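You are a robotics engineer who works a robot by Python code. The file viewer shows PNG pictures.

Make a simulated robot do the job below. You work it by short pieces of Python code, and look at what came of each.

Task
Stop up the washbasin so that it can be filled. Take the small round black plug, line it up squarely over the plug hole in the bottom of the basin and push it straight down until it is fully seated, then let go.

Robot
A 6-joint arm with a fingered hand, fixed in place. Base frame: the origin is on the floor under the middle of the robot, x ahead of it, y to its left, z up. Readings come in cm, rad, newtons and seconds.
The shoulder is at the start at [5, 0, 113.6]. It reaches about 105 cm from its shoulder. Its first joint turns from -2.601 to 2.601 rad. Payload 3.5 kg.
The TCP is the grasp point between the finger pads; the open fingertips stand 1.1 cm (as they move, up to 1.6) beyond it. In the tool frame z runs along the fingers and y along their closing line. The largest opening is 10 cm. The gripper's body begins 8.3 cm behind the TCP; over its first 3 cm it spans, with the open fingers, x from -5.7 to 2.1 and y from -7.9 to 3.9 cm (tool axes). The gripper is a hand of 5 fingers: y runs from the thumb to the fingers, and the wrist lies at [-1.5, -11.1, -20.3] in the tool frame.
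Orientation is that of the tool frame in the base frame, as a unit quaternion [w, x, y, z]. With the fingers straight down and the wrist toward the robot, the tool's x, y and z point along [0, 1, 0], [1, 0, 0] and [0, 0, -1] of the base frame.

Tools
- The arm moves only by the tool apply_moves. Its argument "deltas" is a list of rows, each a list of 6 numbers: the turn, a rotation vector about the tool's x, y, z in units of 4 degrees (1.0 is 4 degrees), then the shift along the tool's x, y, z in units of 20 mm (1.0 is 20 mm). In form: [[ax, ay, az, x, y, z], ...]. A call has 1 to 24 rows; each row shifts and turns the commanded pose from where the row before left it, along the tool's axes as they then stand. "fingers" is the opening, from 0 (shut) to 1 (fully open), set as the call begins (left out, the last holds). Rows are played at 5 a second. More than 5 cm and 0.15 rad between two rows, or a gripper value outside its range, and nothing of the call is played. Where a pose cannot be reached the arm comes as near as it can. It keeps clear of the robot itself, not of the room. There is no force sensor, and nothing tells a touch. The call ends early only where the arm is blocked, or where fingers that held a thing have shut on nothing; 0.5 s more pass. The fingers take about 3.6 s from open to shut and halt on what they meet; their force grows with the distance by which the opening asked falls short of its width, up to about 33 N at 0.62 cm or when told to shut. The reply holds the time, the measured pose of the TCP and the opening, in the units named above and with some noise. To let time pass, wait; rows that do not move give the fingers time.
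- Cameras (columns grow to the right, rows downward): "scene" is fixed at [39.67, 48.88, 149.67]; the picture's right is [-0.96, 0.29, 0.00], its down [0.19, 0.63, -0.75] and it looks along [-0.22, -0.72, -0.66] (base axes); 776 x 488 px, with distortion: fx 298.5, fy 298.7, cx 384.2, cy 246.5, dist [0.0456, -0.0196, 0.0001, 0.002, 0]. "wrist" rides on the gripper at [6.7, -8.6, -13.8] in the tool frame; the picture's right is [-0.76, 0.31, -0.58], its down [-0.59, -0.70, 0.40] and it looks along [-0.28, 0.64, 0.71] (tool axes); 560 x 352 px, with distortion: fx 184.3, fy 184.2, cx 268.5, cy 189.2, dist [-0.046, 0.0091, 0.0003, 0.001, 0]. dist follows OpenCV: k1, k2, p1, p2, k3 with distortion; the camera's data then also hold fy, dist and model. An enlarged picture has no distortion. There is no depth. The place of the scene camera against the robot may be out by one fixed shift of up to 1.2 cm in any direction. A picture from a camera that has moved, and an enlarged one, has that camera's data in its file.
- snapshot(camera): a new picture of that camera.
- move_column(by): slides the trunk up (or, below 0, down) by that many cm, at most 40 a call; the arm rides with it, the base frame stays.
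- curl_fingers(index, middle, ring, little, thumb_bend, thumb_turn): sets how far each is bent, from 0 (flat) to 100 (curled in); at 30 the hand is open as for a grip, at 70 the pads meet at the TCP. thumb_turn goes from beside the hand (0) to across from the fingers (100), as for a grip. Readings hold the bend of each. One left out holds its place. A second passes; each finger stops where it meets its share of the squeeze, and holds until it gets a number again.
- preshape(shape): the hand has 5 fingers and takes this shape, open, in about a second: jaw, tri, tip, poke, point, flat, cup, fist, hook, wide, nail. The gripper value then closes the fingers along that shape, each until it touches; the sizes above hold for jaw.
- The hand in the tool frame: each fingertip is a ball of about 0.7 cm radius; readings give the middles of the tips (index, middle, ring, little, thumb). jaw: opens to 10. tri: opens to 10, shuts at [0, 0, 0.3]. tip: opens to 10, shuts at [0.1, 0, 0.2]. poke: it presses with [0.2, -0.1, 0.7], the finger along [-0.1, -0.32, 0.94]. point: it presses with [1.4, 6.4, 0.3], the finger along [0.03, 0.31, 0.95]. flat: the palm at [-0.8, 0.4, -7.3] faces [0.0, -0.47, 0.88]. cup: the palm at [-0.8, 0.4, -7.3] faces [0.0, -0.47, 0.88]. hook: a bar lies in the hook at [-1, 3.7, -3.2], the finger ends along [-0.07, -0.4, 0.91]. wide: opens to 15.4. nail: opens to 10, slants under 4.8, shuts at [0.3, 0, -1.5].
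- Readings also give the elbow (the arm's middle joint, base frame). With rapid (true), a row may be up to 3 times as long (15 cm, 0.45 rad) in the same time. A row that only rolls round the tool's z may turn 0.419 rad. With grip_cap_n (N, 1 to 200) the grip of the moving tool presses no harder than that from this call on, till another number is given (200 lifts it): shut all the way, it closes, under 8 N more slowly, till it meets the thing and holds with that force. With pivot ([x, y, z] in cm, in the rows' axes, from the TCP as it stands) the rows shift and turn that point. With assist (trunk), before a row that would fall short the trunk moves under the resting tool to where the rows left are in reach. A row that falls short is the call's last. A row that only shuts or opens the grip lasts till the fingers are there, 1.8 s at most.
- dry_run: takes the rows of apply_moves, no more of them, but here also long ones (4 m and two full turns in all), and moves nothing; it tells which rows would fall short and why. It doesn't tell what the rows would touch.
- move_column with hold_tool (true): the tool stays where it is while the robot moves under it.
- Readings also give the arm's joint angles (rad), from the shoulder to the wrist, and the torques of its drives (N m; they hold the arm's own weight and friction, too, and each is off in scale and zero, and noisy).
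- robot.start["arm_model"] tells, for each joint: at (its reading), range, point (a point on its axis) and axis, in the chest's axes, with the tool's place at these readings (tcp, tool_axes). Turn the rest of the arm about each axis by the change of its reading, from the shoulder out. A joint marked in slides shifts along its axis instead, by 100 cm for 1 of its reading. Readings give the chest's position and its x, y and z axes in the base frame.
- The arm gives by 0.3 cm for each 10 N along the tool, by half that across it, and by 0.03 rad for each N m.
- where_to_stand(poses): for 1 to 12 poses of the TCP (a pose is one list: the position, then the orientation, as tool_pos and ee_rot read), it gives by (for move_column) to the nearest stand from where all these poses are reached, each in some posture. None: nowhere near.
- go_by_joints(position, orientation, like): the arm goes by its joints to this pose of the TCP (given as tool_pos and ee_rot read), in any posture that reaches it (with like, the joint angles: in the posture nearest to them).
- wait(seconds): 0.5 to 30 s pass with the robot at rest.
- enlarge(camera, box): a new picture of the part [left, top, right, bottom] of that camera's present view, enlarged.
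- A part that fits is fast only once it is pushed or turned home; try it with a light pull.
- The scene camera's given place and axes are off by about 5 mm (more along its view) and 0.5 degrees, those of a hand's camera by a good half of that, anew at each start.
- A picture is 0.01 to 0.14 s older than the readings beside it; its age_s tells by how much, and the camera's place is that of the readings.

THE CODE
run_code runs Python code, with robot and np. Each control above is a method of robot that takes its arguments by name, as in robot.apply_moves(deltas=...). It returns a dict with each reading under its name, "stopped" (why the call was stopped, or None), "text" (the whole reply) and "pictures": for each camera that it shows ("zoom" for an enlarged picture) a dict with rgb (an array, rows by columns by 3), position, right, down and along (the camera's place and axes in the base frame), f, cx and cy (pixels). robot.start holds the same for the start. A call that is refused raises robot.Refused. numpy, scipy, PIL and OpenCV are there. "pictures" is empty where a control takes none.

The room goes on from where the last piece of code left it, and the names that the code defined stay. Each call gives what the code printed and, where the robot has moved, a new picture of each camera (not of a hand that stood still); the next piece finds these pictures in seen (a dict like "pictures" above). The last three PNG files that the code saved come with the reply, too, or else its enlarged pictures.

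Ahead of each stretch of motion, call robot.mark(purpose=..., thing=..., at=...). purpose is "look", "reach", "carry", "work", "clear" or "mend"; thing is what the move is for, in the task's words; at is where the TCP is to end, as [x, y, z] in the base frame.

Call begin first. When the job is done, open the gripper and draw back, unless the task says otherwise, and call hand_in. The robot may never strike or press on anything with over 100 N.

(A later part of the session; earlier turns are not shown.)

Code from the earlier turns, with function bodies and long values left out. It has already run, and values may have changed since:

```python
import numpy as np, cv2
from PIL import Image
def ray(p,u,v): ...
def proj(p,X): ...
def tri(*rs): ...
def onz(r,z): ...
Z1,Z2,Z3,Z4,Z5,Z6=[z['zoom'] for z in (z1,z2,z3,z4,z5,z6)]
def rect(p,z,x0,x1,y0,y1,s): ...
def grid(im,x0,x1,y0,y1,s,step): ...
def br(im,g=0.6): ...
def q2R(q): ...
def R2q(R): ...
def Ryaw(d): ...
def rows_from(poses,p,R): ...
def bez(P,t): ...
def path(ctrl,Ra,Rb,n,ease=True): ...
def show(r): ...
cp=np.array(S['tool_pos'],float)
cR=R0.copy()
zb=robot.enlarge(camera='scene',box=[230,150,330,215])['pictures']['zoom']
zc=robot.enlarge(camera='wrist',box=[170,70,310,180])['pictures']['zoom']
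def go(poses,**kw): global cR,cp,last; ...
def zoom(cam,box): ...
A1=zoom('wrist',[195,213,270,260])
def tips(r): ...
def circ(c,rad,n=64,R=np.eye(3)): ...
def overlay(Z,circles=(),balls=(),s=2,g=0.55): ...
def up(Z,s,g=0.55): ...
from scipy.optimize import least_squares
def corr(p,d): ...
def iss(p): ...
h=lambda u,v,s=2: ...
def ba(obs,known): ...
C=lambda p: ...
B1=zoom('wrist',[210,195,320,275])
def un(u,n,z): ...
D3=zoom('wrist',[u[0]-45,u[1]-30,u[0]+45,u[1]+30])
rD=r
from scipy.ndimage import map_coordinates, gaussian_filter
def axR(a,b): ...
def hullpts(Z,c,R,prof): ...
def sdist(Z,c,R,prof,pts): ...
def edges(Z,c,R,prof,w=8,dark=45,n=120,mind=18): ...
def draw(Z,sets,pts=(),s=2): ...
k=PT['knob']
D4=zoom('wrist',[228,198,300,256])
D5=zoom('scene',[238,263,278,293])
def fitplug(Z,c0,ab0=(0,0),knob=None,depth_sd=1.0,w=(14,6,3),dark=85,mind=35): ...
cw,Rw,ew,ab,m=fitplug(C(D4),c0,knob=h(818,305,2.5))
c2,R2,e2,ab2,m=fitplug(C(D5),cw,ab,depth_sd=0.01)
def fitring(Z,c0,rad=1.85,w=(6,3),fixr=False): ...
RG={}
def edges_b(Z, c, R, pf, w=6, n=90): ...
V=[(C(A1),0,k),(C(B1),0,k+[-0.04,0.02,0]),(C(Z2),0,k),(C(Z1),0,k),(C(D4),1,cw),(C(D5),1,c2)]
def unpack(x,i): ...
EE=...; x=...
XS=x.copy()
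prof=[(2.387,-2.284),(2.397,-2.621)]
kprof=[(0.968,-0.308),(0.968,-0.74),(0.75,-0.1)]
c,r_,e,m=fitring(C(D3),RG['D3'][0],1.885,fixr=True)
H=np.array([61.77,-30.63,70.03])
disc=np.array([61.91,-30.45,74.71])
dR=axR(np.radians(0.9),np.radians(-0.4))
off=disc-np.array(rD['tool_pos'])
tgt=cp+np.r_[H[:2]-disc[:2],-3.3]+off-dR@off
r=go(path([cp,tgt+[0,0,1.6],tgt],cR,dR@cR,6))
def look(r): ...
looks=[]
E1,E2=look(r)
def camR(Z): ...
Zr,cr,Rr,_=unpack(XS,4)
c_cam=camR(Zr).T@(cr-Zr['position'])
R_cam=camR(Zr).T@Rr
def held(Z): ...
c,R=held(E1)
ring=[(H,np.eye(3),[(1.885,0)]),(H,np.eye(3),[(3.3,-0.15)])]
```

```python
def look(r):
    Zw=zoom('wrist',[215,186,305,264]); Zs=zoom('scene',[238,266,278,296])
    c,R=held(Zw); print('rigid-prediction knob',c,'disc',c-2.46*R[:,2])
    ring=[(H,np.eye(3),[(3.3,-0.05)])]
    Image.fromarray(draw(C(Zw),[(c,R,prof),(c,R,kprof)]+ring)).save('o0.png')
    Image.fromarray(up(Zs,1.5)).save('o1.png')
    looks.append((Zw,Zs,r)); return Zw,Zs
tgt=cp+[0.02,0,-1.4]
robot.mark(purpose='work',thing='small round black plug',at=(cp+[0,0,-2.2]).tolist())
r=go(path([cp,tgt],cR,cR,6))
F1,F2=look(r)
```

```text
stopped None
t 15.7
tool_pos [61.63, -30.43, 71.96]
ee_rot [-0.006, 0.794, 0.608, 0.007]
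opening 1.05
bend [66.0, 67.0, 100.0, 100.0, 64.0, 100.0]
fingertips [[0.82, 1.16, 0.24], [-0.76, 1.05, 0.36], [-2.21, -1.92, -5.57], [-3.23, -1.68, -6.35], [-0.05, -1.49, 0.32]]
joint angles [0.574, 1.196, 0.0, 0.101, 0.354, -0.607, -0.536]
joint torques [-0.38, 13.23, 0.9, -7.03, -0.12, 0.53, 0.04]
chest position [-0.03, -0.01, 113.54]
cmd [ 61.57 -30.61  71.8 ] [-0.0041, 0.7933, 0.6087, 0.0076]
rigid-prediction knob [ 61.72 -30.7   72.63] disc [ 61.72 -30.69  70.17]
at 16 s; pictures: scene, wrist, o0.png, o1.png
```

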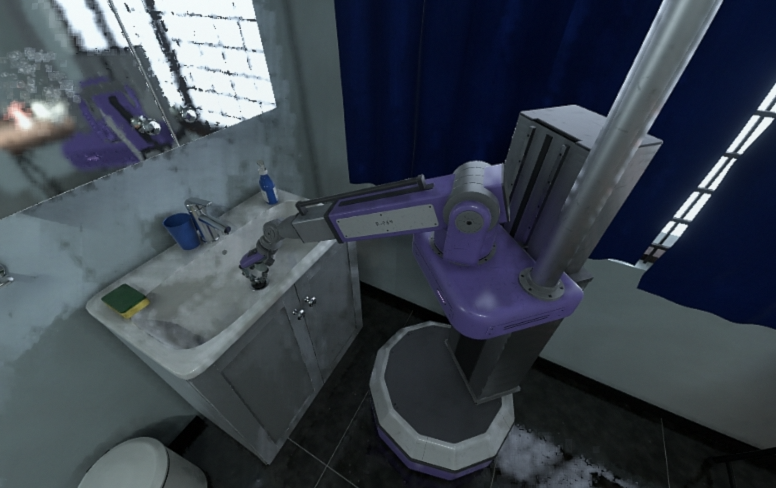

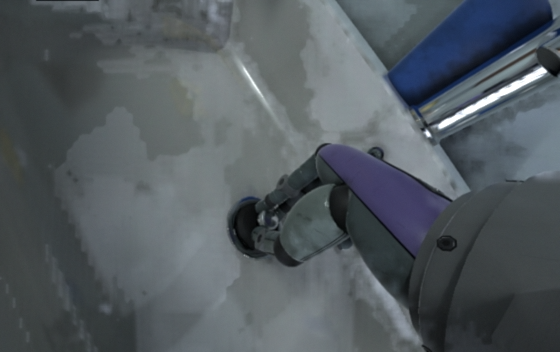

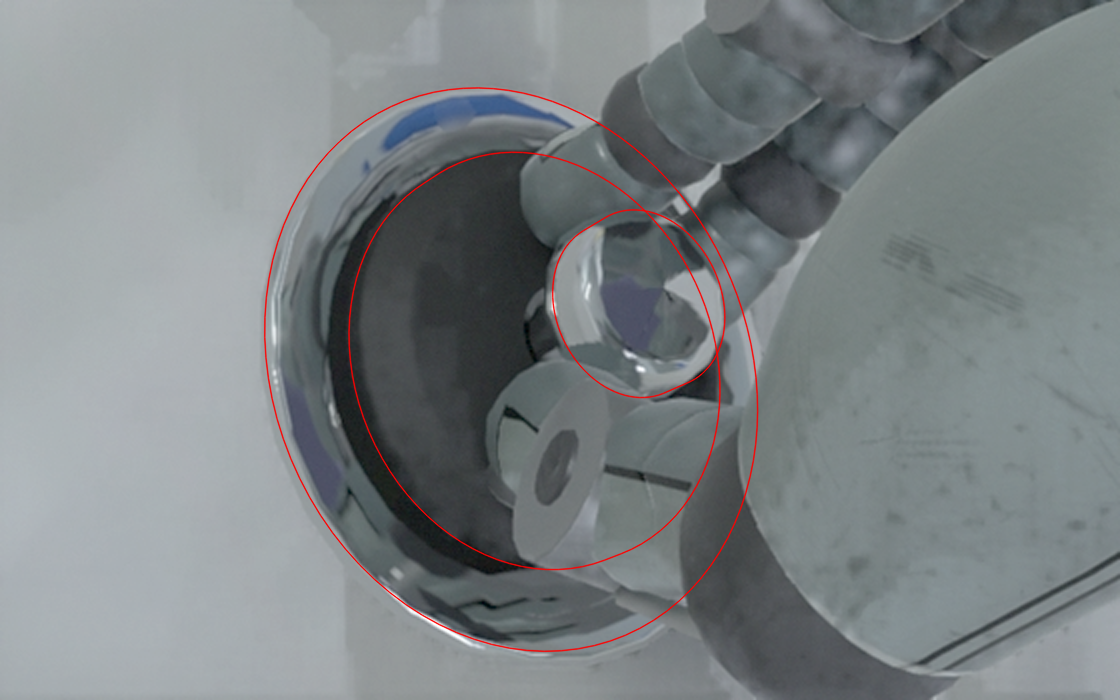

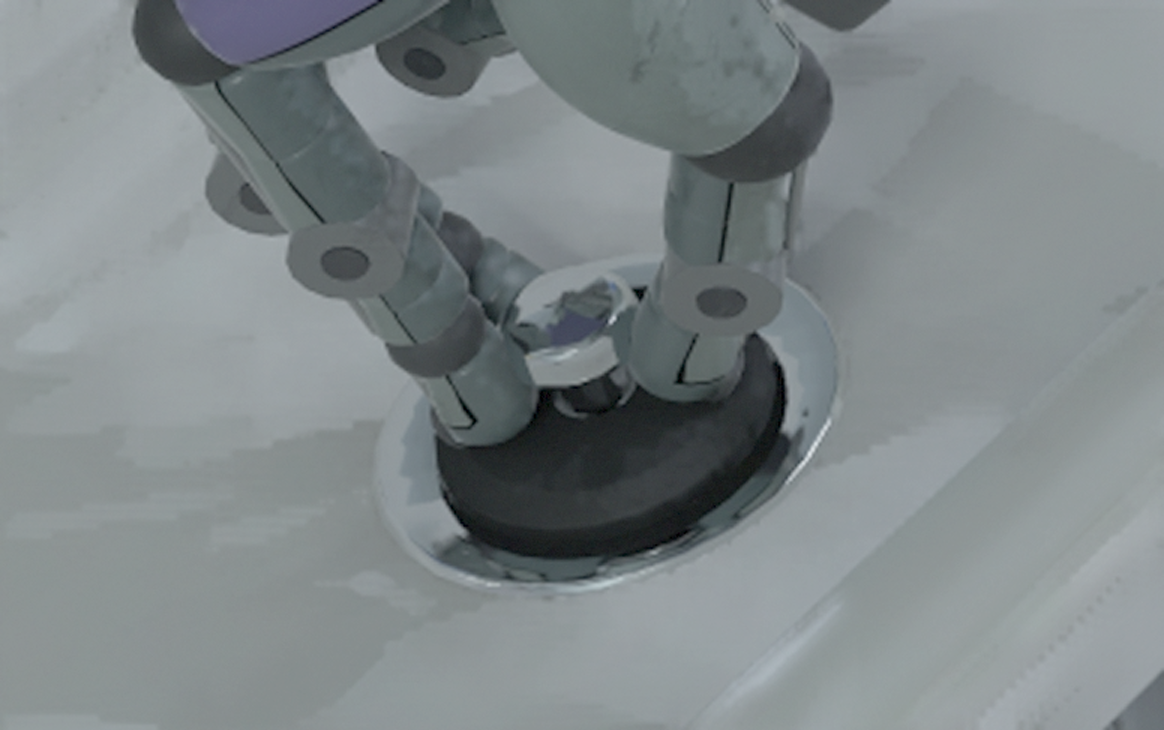

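```python
tgt=cp+[0,0,-0.6]
r=go(path([cp,tgt],cR,cR,5),grip_cap_n=20)
G1,G2=look(r)
print('force approx',(17.2-r['joint torques'][1])/0.64)
```

```text
stopped None
t 17.1
tool_pos [61.79, -30.49, 71.86]
ee_rot [-0.007, 0.794, 0.608, 0.006]
opening 1.22
bend [67.0, 69.0, 100.0, 100.0, 64.0, 100.0]
fingertips [[0.82, 1.16, 0.24], [-0.98, 0.95, 0.29], [-2.26, -1.91, -5.47], [-3.14, -1.67, -6.21], [-0.03, -1.38, 0.24]]
joint angles [0.574, 1.196, 0.0, 0.103, 0.349, -0.609, -0.532]
joint torques [-1.15, 6.55, 0.45, -3.44, -0.29, -0.63, 0.07]
chest position [-0.1, 0.06, 113.61]
cmd [ 61.57 -30.61  71.2 ] [-0.0041, 0.7933, 0.6087, 0.0076]
rigid-prediction knob [ 61.54 -30.65  72.49] disc [ 61.52 -30.64  70.03]
force approx 16.640624999999996
at 17 s; pictures: scene, wrist, o0.png, o1.png
```

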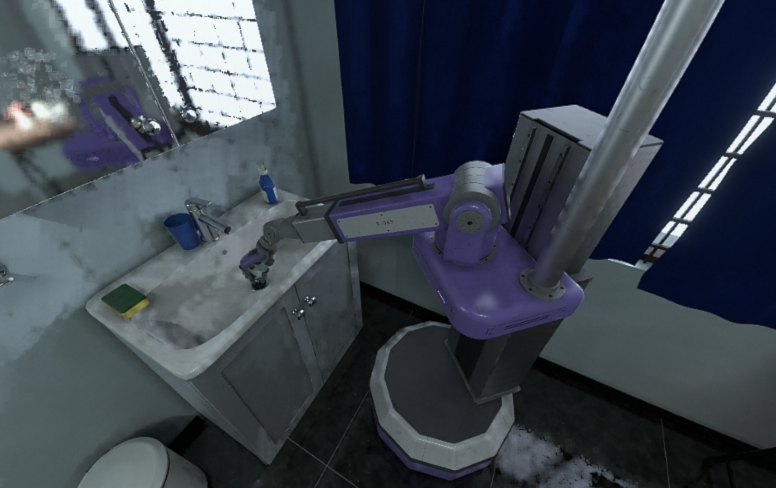

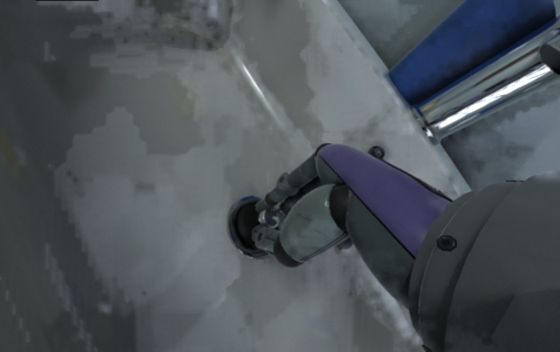

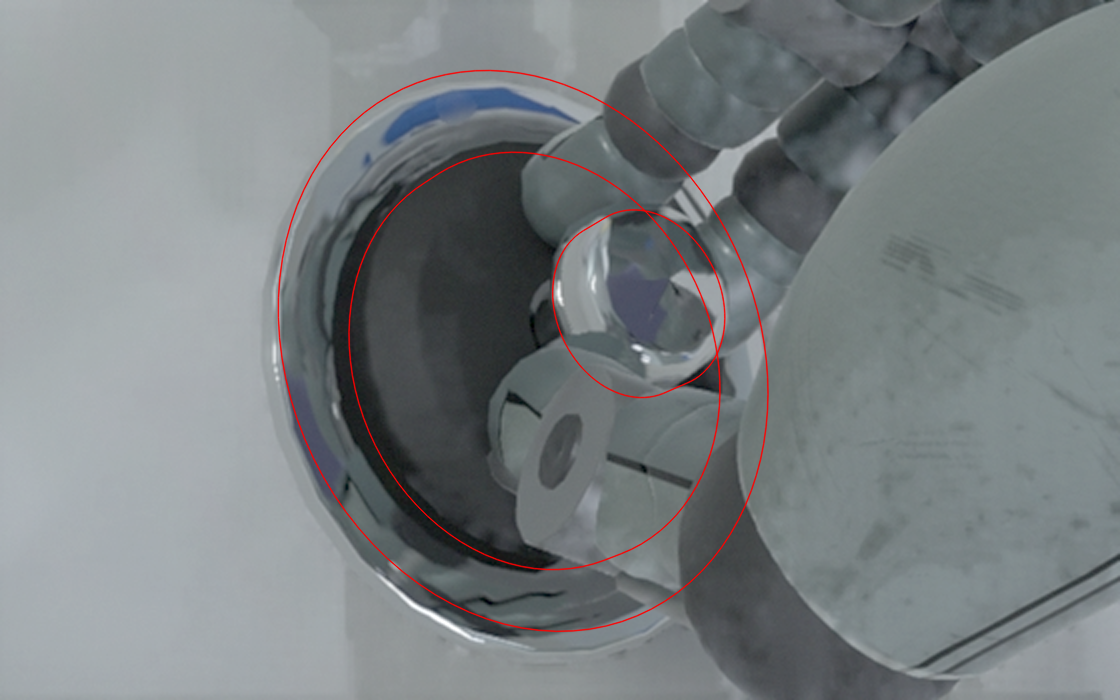

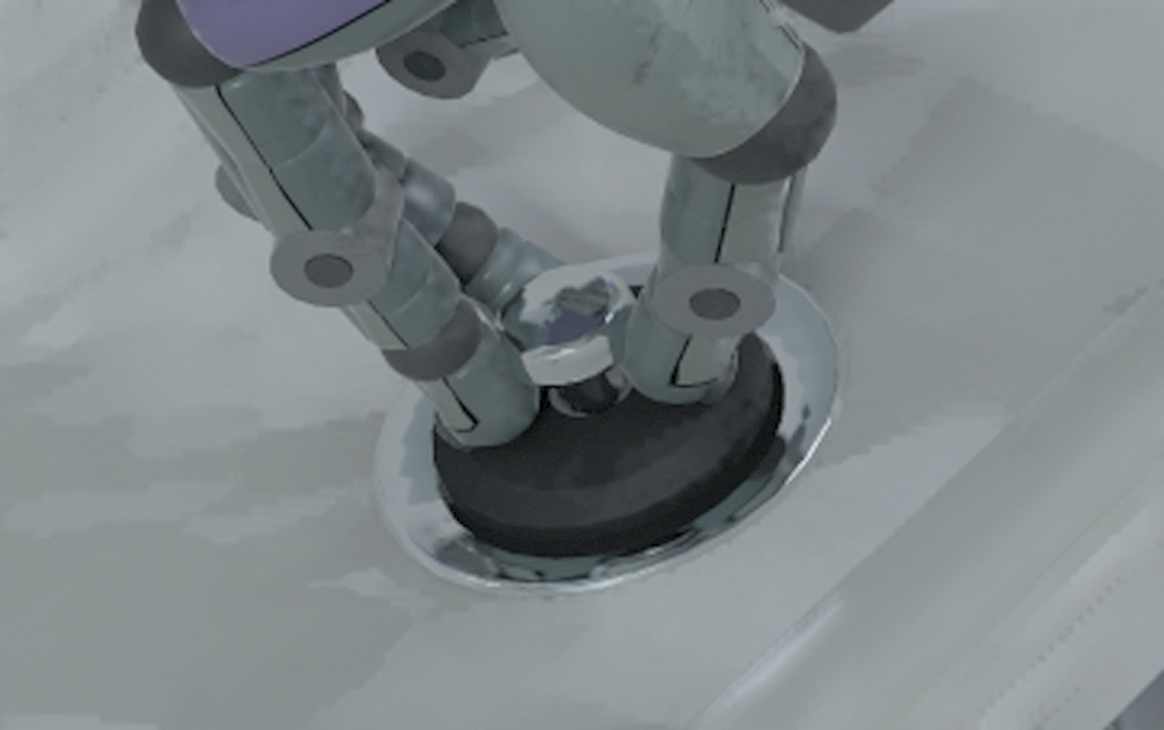

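```python
# rim height: compare rectified views of the rim's edges at several heights
a=(36,56,-66,-50,22)
rowsI=[]
for z in (84.0,83.6):
    rowsI.append(np.hstack([grid(br(rect(C(Z),z,*a)),*a,2) for Z in (zc,zb,B1)]))
Image.fromarray(np.vstack(rowsI)).save('o0.png')
# plug against the hole in the fixed camera
Zs=C(G2); Hs=RG['D5'][0]; o,d=Zs['position'],Hs-Zs['position']; Hs=o+d*(70.03-o[2])/d[2]; print(Hs)
ims=[]
for Z in (F2,G2):
    ims.append(draw(C(Z),[(Hs+[0,0,2.62],np.eye(3),p) for p in (prof,kprof,[(2.387,-2.284)])],s=3)[400:1250,700:1750])
Image.fromarray(np.vstack(ims)).save('o1.png')
```

```text
[ 61.77 -30.55  70.03]
at 17 s; pictures: o0.png, o1.png
```

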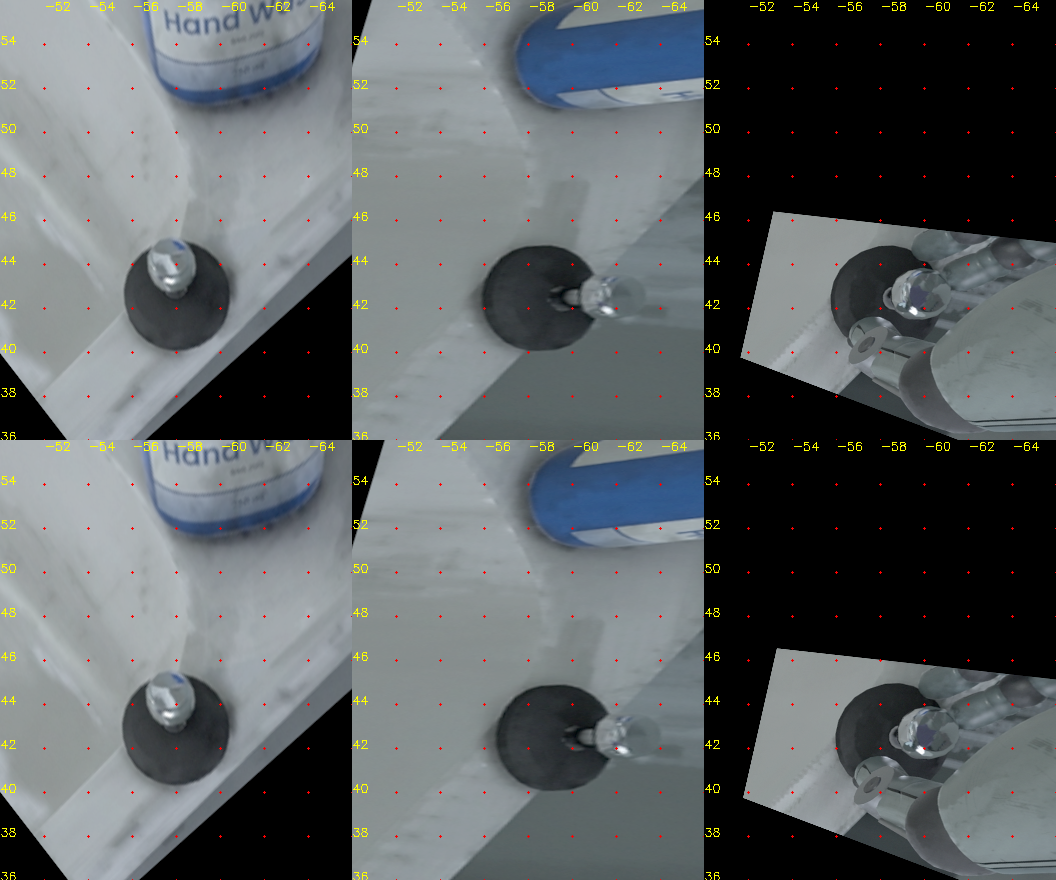

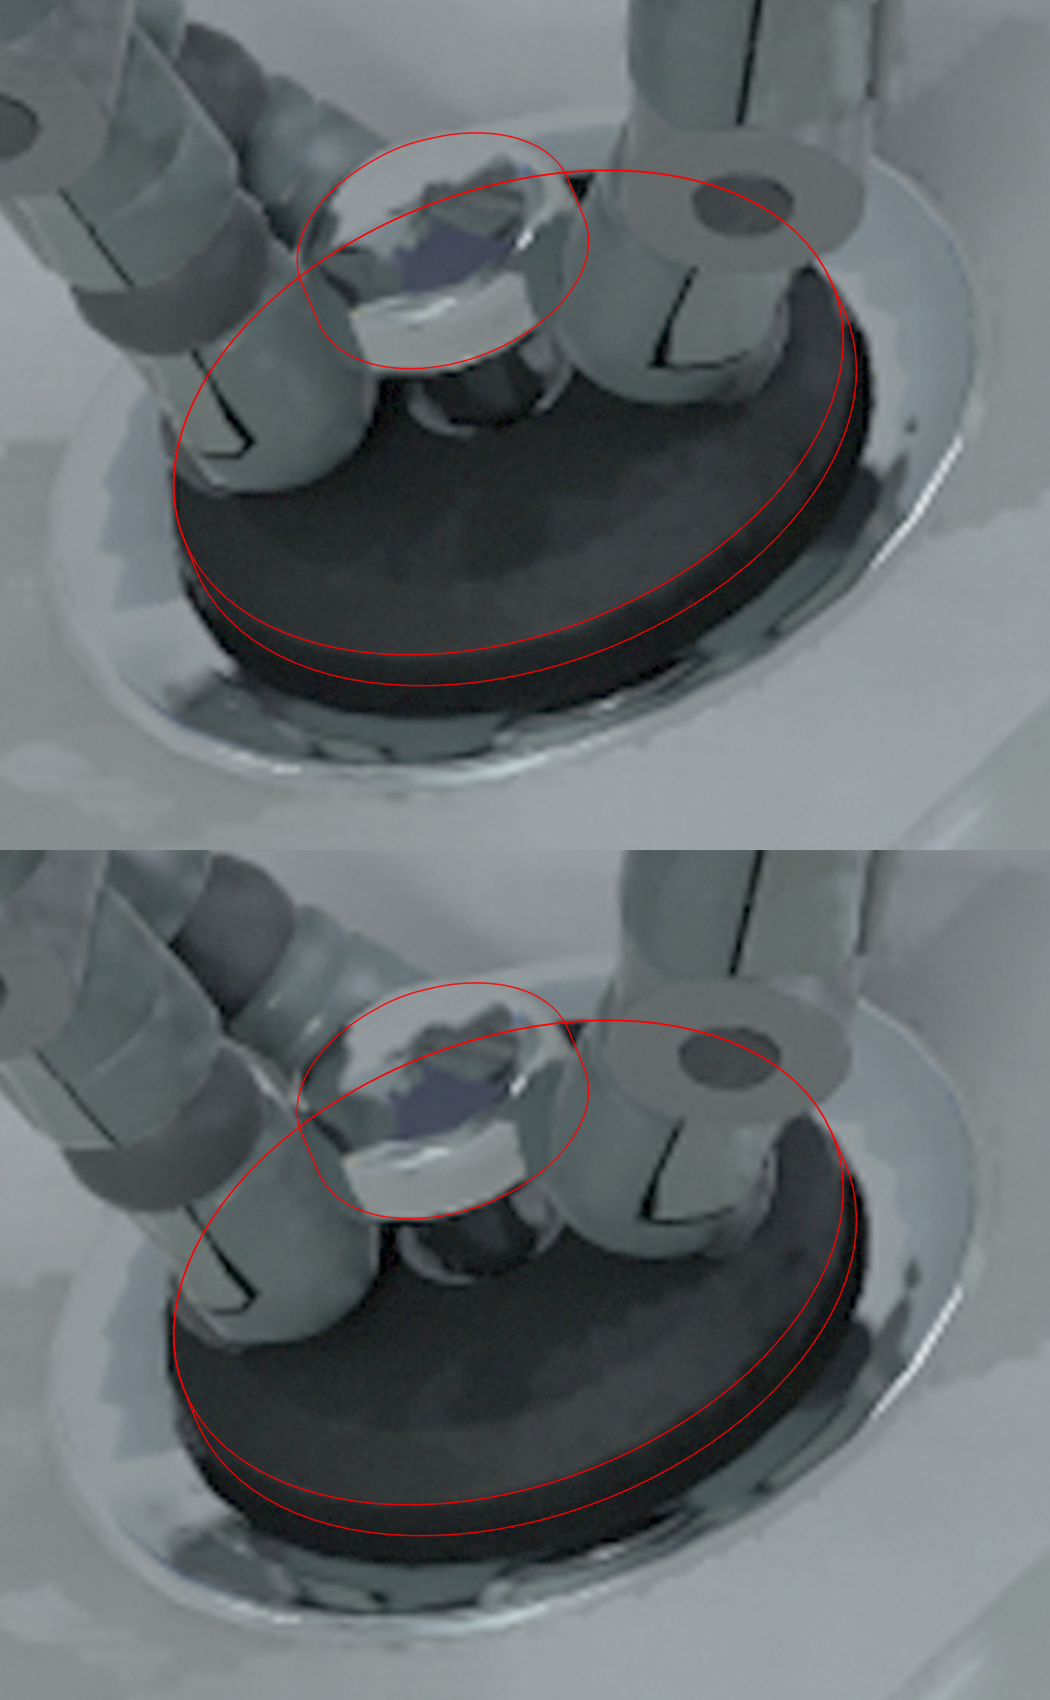

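```python
tgt=cp+[0,0,-0.45]
robot.mark(purpose='work',thing='small round black plug',at=tgt.tolist())
r=go(path([cp,tgt],cR,cR,4))
H1,H2=look(r)
print('force approx',(17.2-r['joint torques'][1])/0.64)
def seatview(*Zs): 
    Image.fromarray(np.vstack([draw(C(Z),[(Hs+[0,0,2.62],np.eye(3),p) for p in (prof,kprof,[(2.387,-2.284)])],s=3)[400:1250,700:1750] for Z in Zs])).save('o1.png')
seatview(H2)
```

```text
stopped None
t 18.1
tool_pos [61.76, -30.48, 71.85]
ee_rot [-0.006, 0.794, 0.608, 0.006]
opening 1.24
bend [66.0, 69.0, 100.0, 100.0, 64.0, 100.0]
fingertips [[0.82, 1.16, 0.24], [-0.98, 0.95, 0.29], [-2.26, -1.91, -5.47], [-3.14, -1.67, -6.21], [0.03, -1.3, 0.21]]
joint angles [0.574, 1.194, 0.0, 0.103, 0.349, -0.606, -0.532]
joint torques [-0.69, -0.78, 0.87, -1.63, -0.59, -1.75, -0.07]
chest position [-0.19, 0.09, 113.55]
cmd [ 61.57 -30.61  70.75] [-0.0041, 0.7933, 0.6087, 0.0076]
rigid-prediction knob [ 61.57 -30.65  72.57] disc [ 61.56 -30.65  70.11]
force approx 28.09375
at 18 s; pictures: scene, wrist, o0.png, o1.png
```

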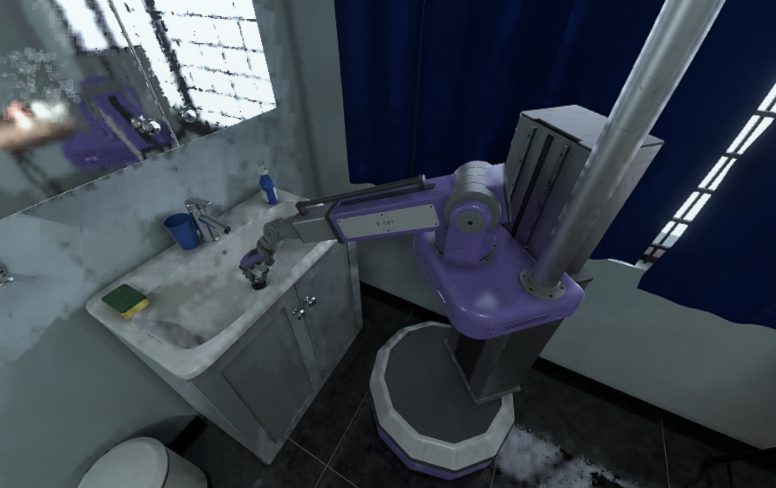

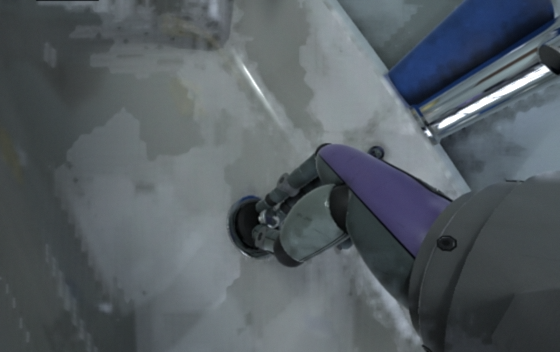

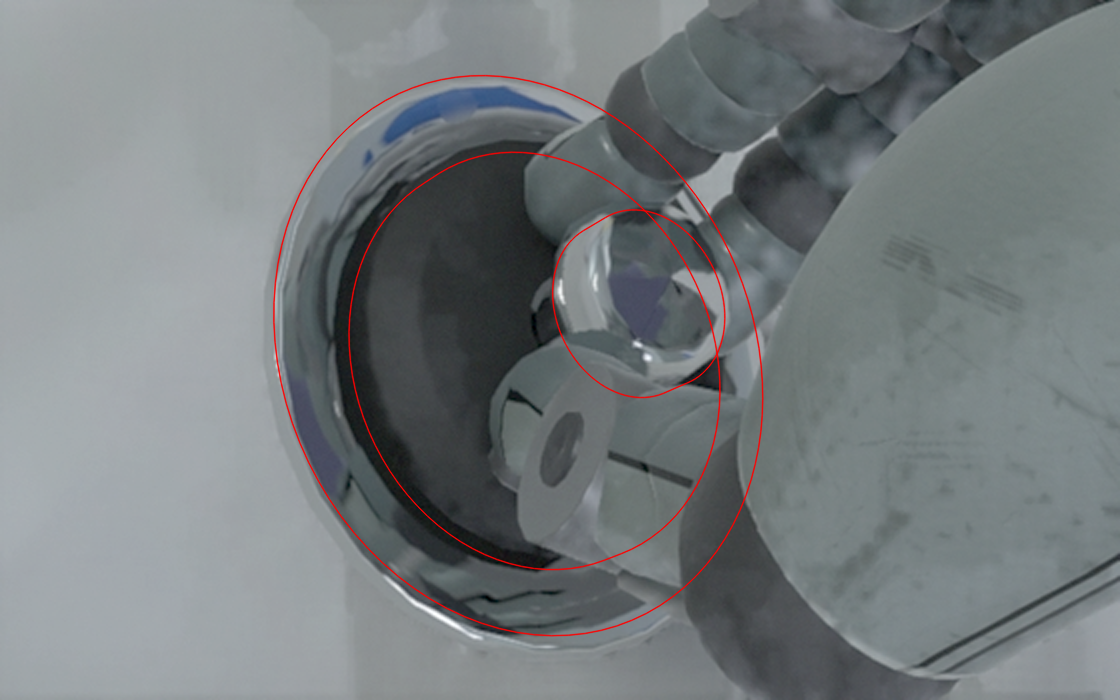

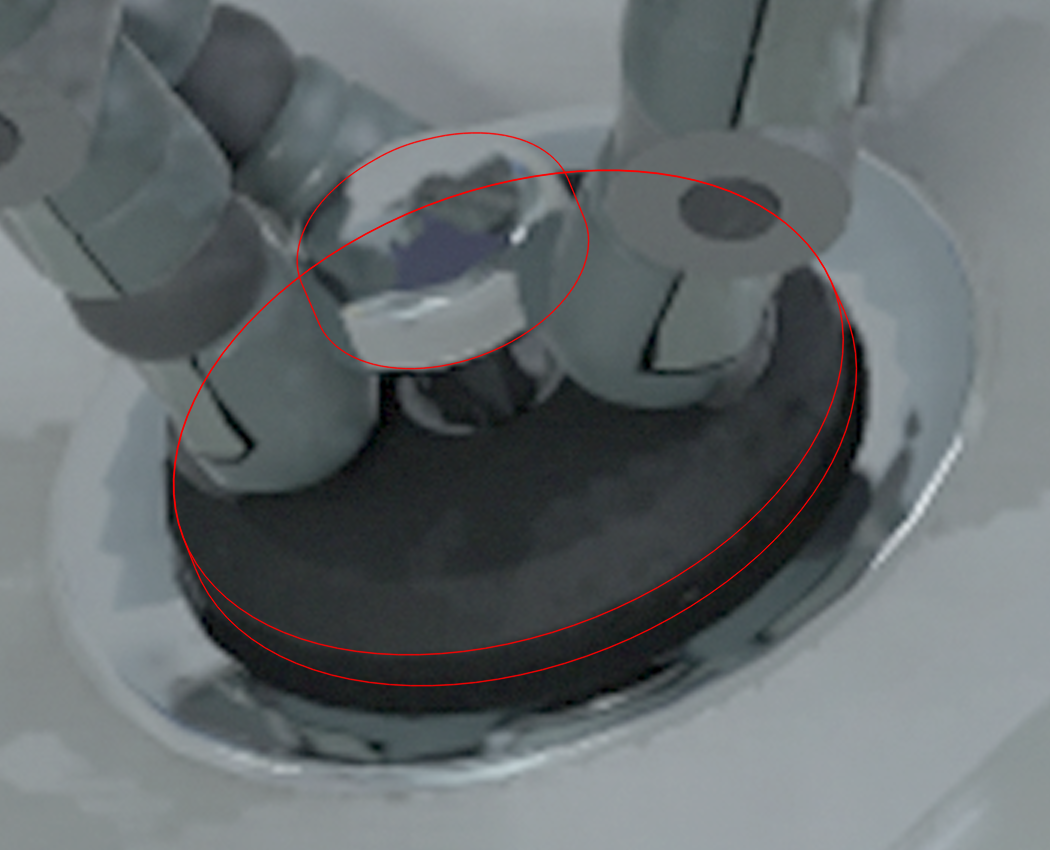

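```python
tgt=np.r_[cp[:2],72.07]
robot.mark(purpose='work',thing='small round black plug',at=tgt.tolist())
r=go(path([cp,tgt],cR,cR,5))
I1,I2=look(r)
print('force approx (down +)',(17.2-r['joint torques'][1])/0.64)
seatview(I2)
```

```text
stopped None
t 19.5
tool_pos [61.64, -30.33, 72.18]
ee_rot [-0.007, 0.794, 0.608, 0.007]
opening 1.17
bend [66.0, 68.0, 100.0, 100.0, 64.0, 100.0]
fingertips [[0.82, 1.16, 0.24], [-0.98, 0.95, 0.29], [-2.26, -1.91, -5.47], [-3.14, -1.67, -6.21], [0.03, -1.3, 0.21]]
joint angles [0.572, 1.197, 0.0, 0.101, 0.351, -0.609, -0.532]
joint torques [-0.31, 17.98, 0.34, -10.45, 0.23, 0.86, 0.08]
chest position [0.11, -0.09, 113.53]
cmd [ 61.57 -30.61  72.07] [-0.0041, 0.7933, 0.6087, 0.0076]
rigid-prediction knob [ 61.68 -30.48  72.85] disc [ 61.66 -30.47  70.39]
force approx (down +) -1.2187500000000018
at 19 s; pictures: scene, wrist, o0.png, o1.png
```

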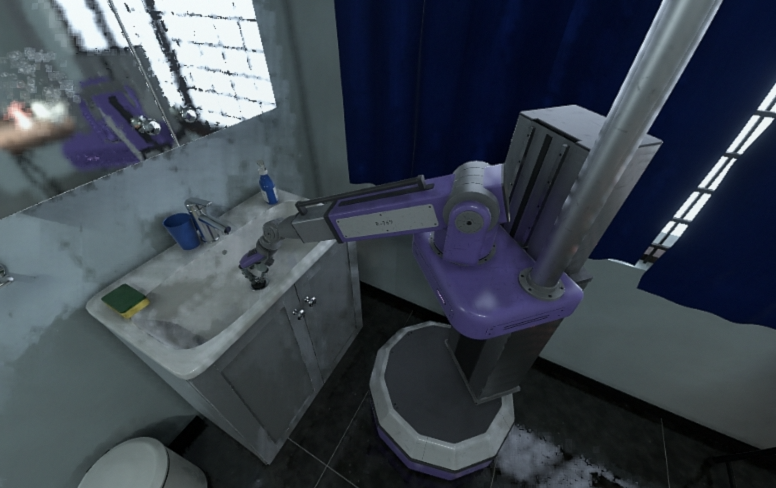

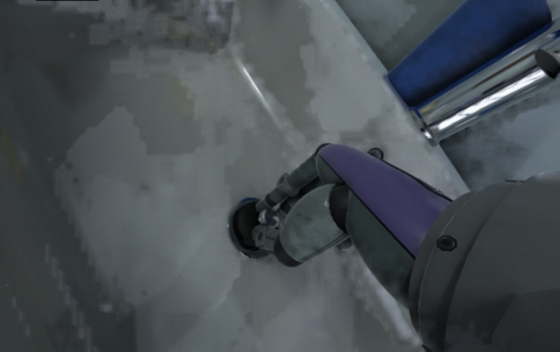

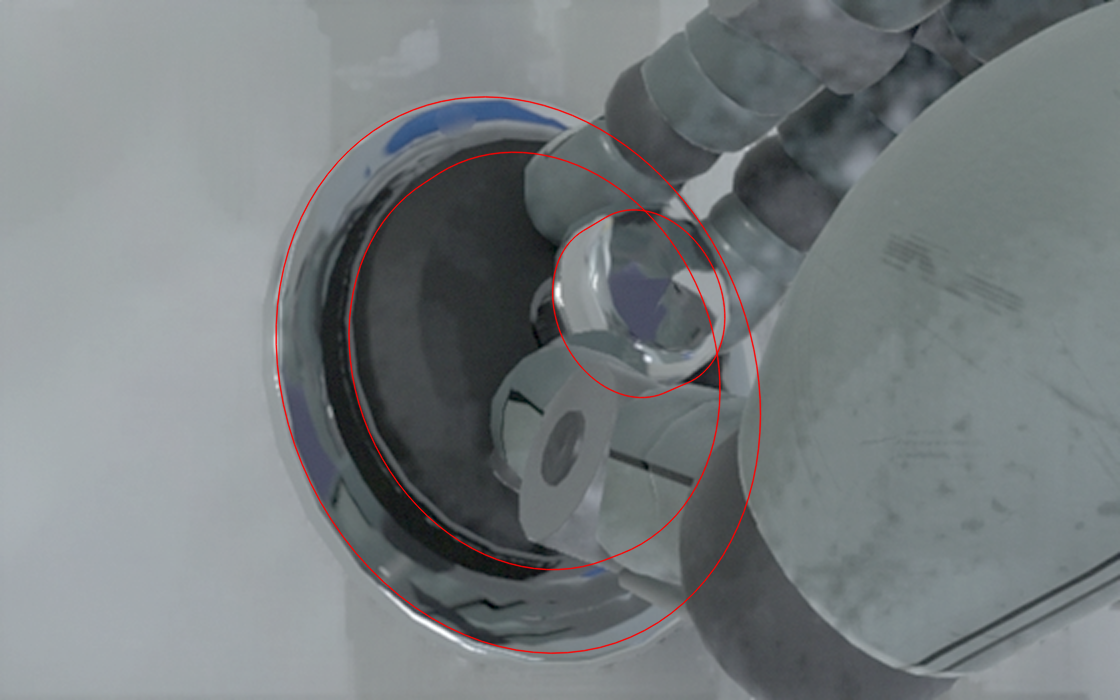

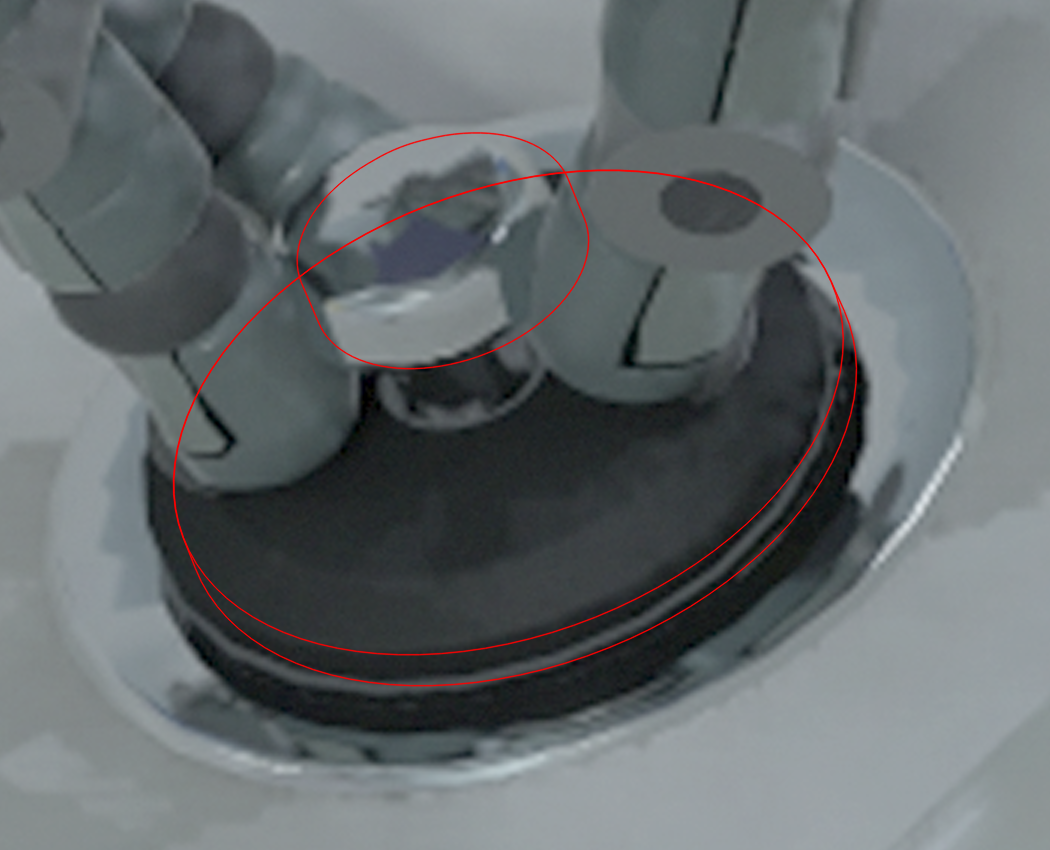

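```python
tgt=np.r_[cp[:2],72.29]
robot.mark(purpose='work',thing='small round black plug',at=tgt.tolist())
r=go(path([cp,tgt],cR,cR,2))
J1,J2=look(r)
def force(r):
    t=r['joint torques']; print('force down+ : j2 %.1f  j6 %.1f'%((17.2-t[1])/0.64,(0.84-t[5])/0.092))
force(r)
seatview(J2)
J3=zoom('wrist',[224,196,276,262]); Image.fromarray(up(J3,3,0.45)[:,350:1350]).save('o2.png')
```

```text
stopped None
t 20.0
tool_pos [61.55, -30.42, 72.23]
ee_rot [-0.007, 0.794, 0.608, 0.007]
opening 1.17
bend [66.0, 68.0, 100.0, 100.0, 64.0, 100.0]
fingertips [[0.82, 1.16, 0.24], [-0.98, 0.95, 0.29], [-2.26, -1.91, -5.47], [-3.14, -1.67, -6.21], [0.03, -1.3, 0.21]]
joint angles [0.572, 1.199, 0.0, 0.099, 0.351, -0.611, -0.531]
joint torques [0.15, 17.77, 0.69, -10.58, 0.14, 0.7, 0.12]
chest position [0.11, -0.09, 113.54]
cmd [ 61.57 -30.61  72.29] [-0.0041, 0.7933, 0.6087, 0.0076]
rigid-prediction knob [ 61.62 -30.46  72.98] disc [ 61.61 -30.45  70.52]
force down+ : j2 -0.9  j6 1.5
at 20 s; pictures: scene, wrist, o0.png, o1.png, o2.png
```

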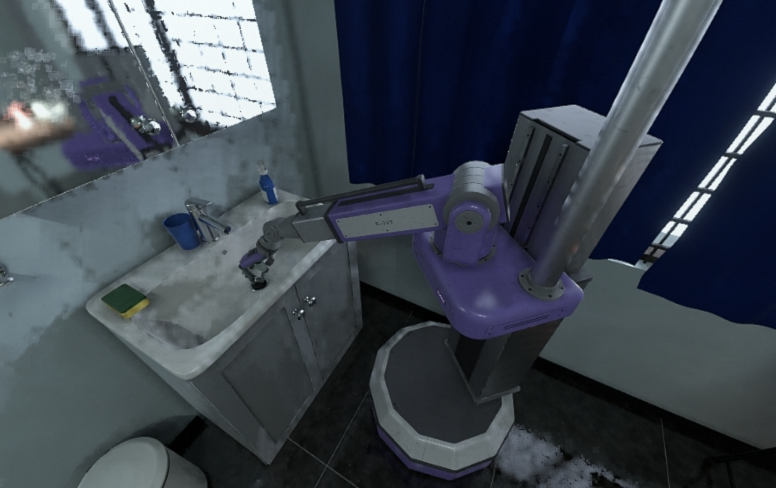

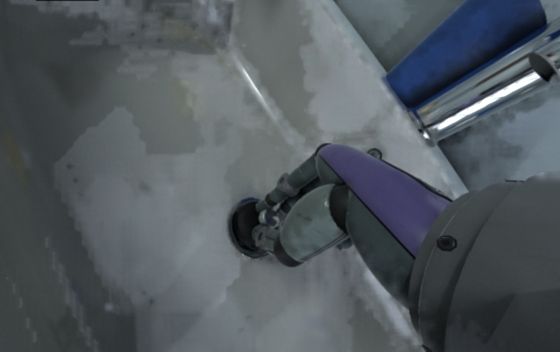

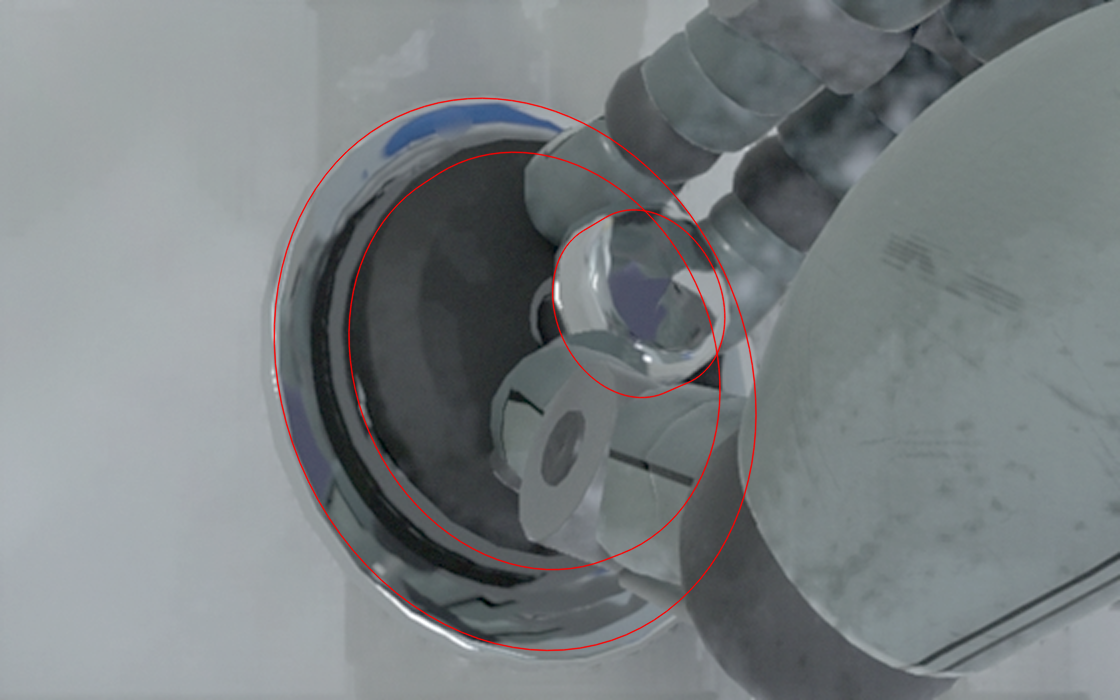

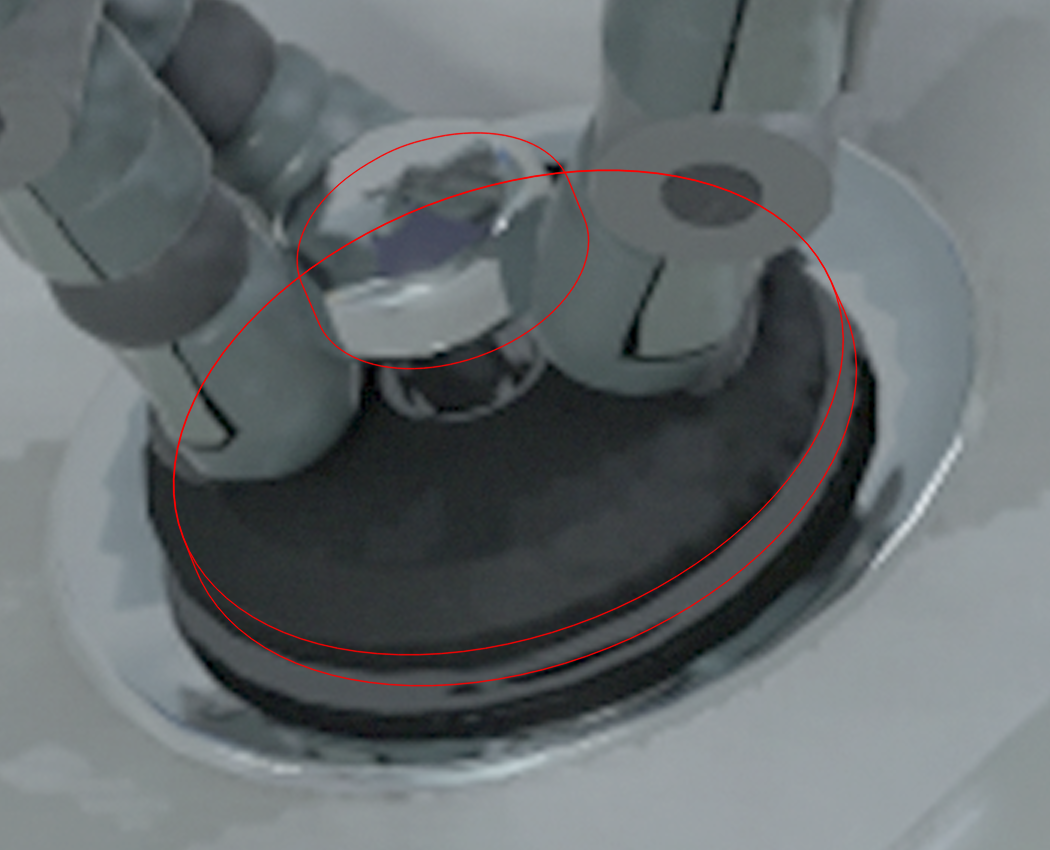

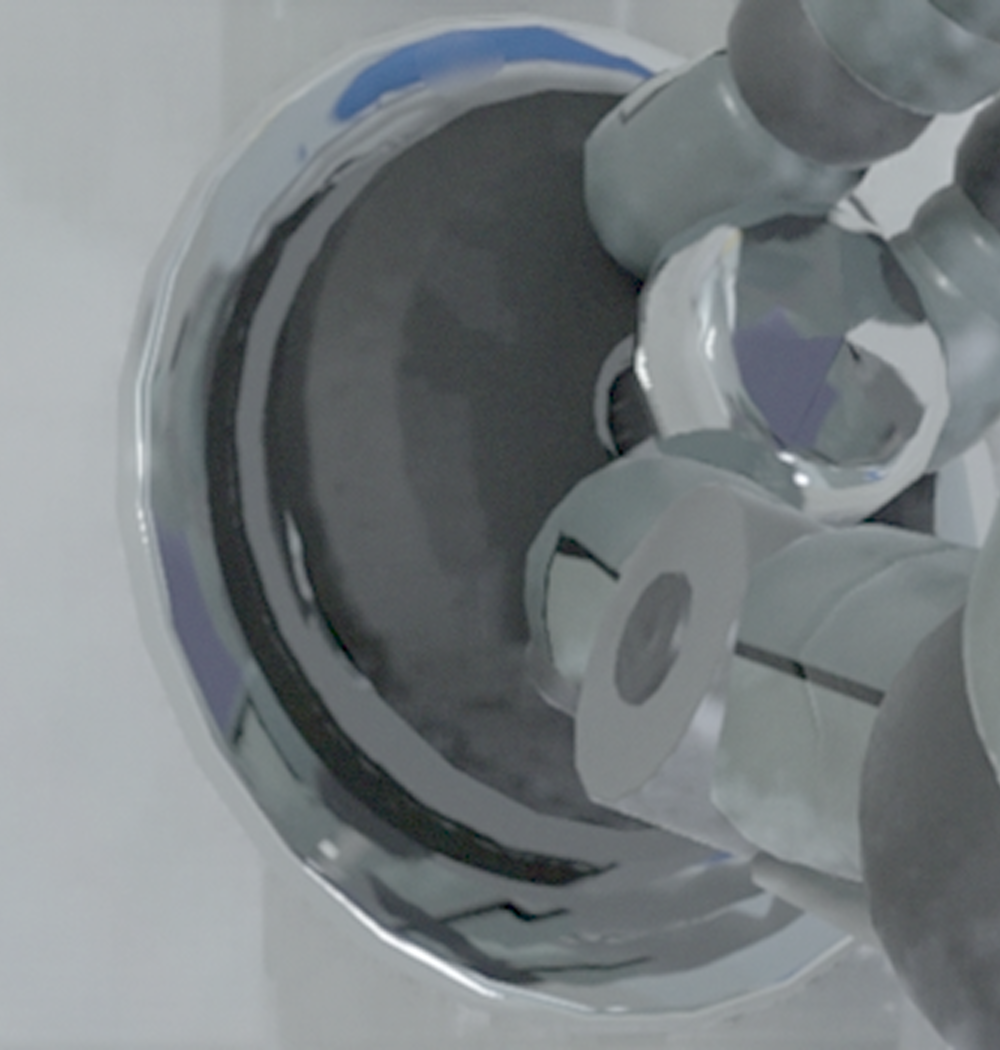

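```python
tgt=np.r_[cp[:2]+[-0.11,0],74.9]
robot.mark(purpose='work',thing='small round black plug',at=tgt.tolist())
r=go(path([cp,cp+[0,0,1.3],tgt],cR,cR,5)); force(r)
K1=zoom('wrist',[212,190,302,270]); K2=zoom('scene',[238,266,278,296]); rK=r
c,R=held(K1); c=c+[0.1,-0.03,0.05]
cw,Rw,ew,ab,m=fitplug(C(K1),c,w=(6,4,2.5),depth_sd=0.02); print('wrist',cw,'disc',cw-2.46*Rw[:,2],np.degrees(ab),m)
c2,R2,e2,ab2,m=fitplug(C(K2),cw+[0.1,0,0],ab,depth_sd=0.01,w=(6,3,2)); print('scene',c2,'disc',c2-2.46*R2[:,2],np.degrees(ab2),m)
ch,r_,eh,m=fitring(C(K1),H,1.885,fixr=True); print('hole',ch,m,len(eh))
Image.fromarray(draw(C(K1),[(cw,Rw,prof),(cw,Rw,kprof),(ch,np.eye(3),[(1.885,0)])],np.vstack([ew,eh]))).save('o0.png')
Image.fromarray(draw(C(K2),[(c2,R2,prof),(c2,R2,kprof),(Hs,np.eye(3),[(1.885,0)])],e2)).save('o1.png')
```

```text
stopped None
t 21.4
tool_pos [61.53, -30.4, 74.89]
ee_rot [-0.007, 0.794, 0.608, 0.007]
opening 1.17
bend [66.0, 68.0, 100.0, 100.0, 64.0, 100.0]
fingertips [[0.82, 1.16, 0.24], [-0.98, 0.95, 0.29], [-2.26, -1.91, -5.47], [-3.14, -1.67, -6.21], [0.03, -1.3, 0.21]]
joint angles [0.574, 1.243, 0.0, 0.091, 0.332, -0.651, -0.51]
joint torques [0.35, 17.4, 0.89, -8.9, 0.26, 0.75, 0.05]
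chest position [0.11, -0.09, 113.54]
cmd [ 61.46 -30.61  74.9 ] [-0.0041, 0.7933, 0.6087, 0.0076]
force down+ : j2 -0.3  j6 1.0
wrist [ 61.65 -30.6   75.48] disc [ 61.69 -30.58  73.02] [ 0.28 -1.  ] 0.24000862996652472
scene [ 61.84 -30.6   75.51] disc [ 61.87 -30.6   73.05] [ 0.12 -0.75] 0.29079457215726734
hole [ 61.62 -30.67  69.88] 0.2465375416583555 90
at 21 s; pictures: scene, wrist, o0.png, o1.png
```

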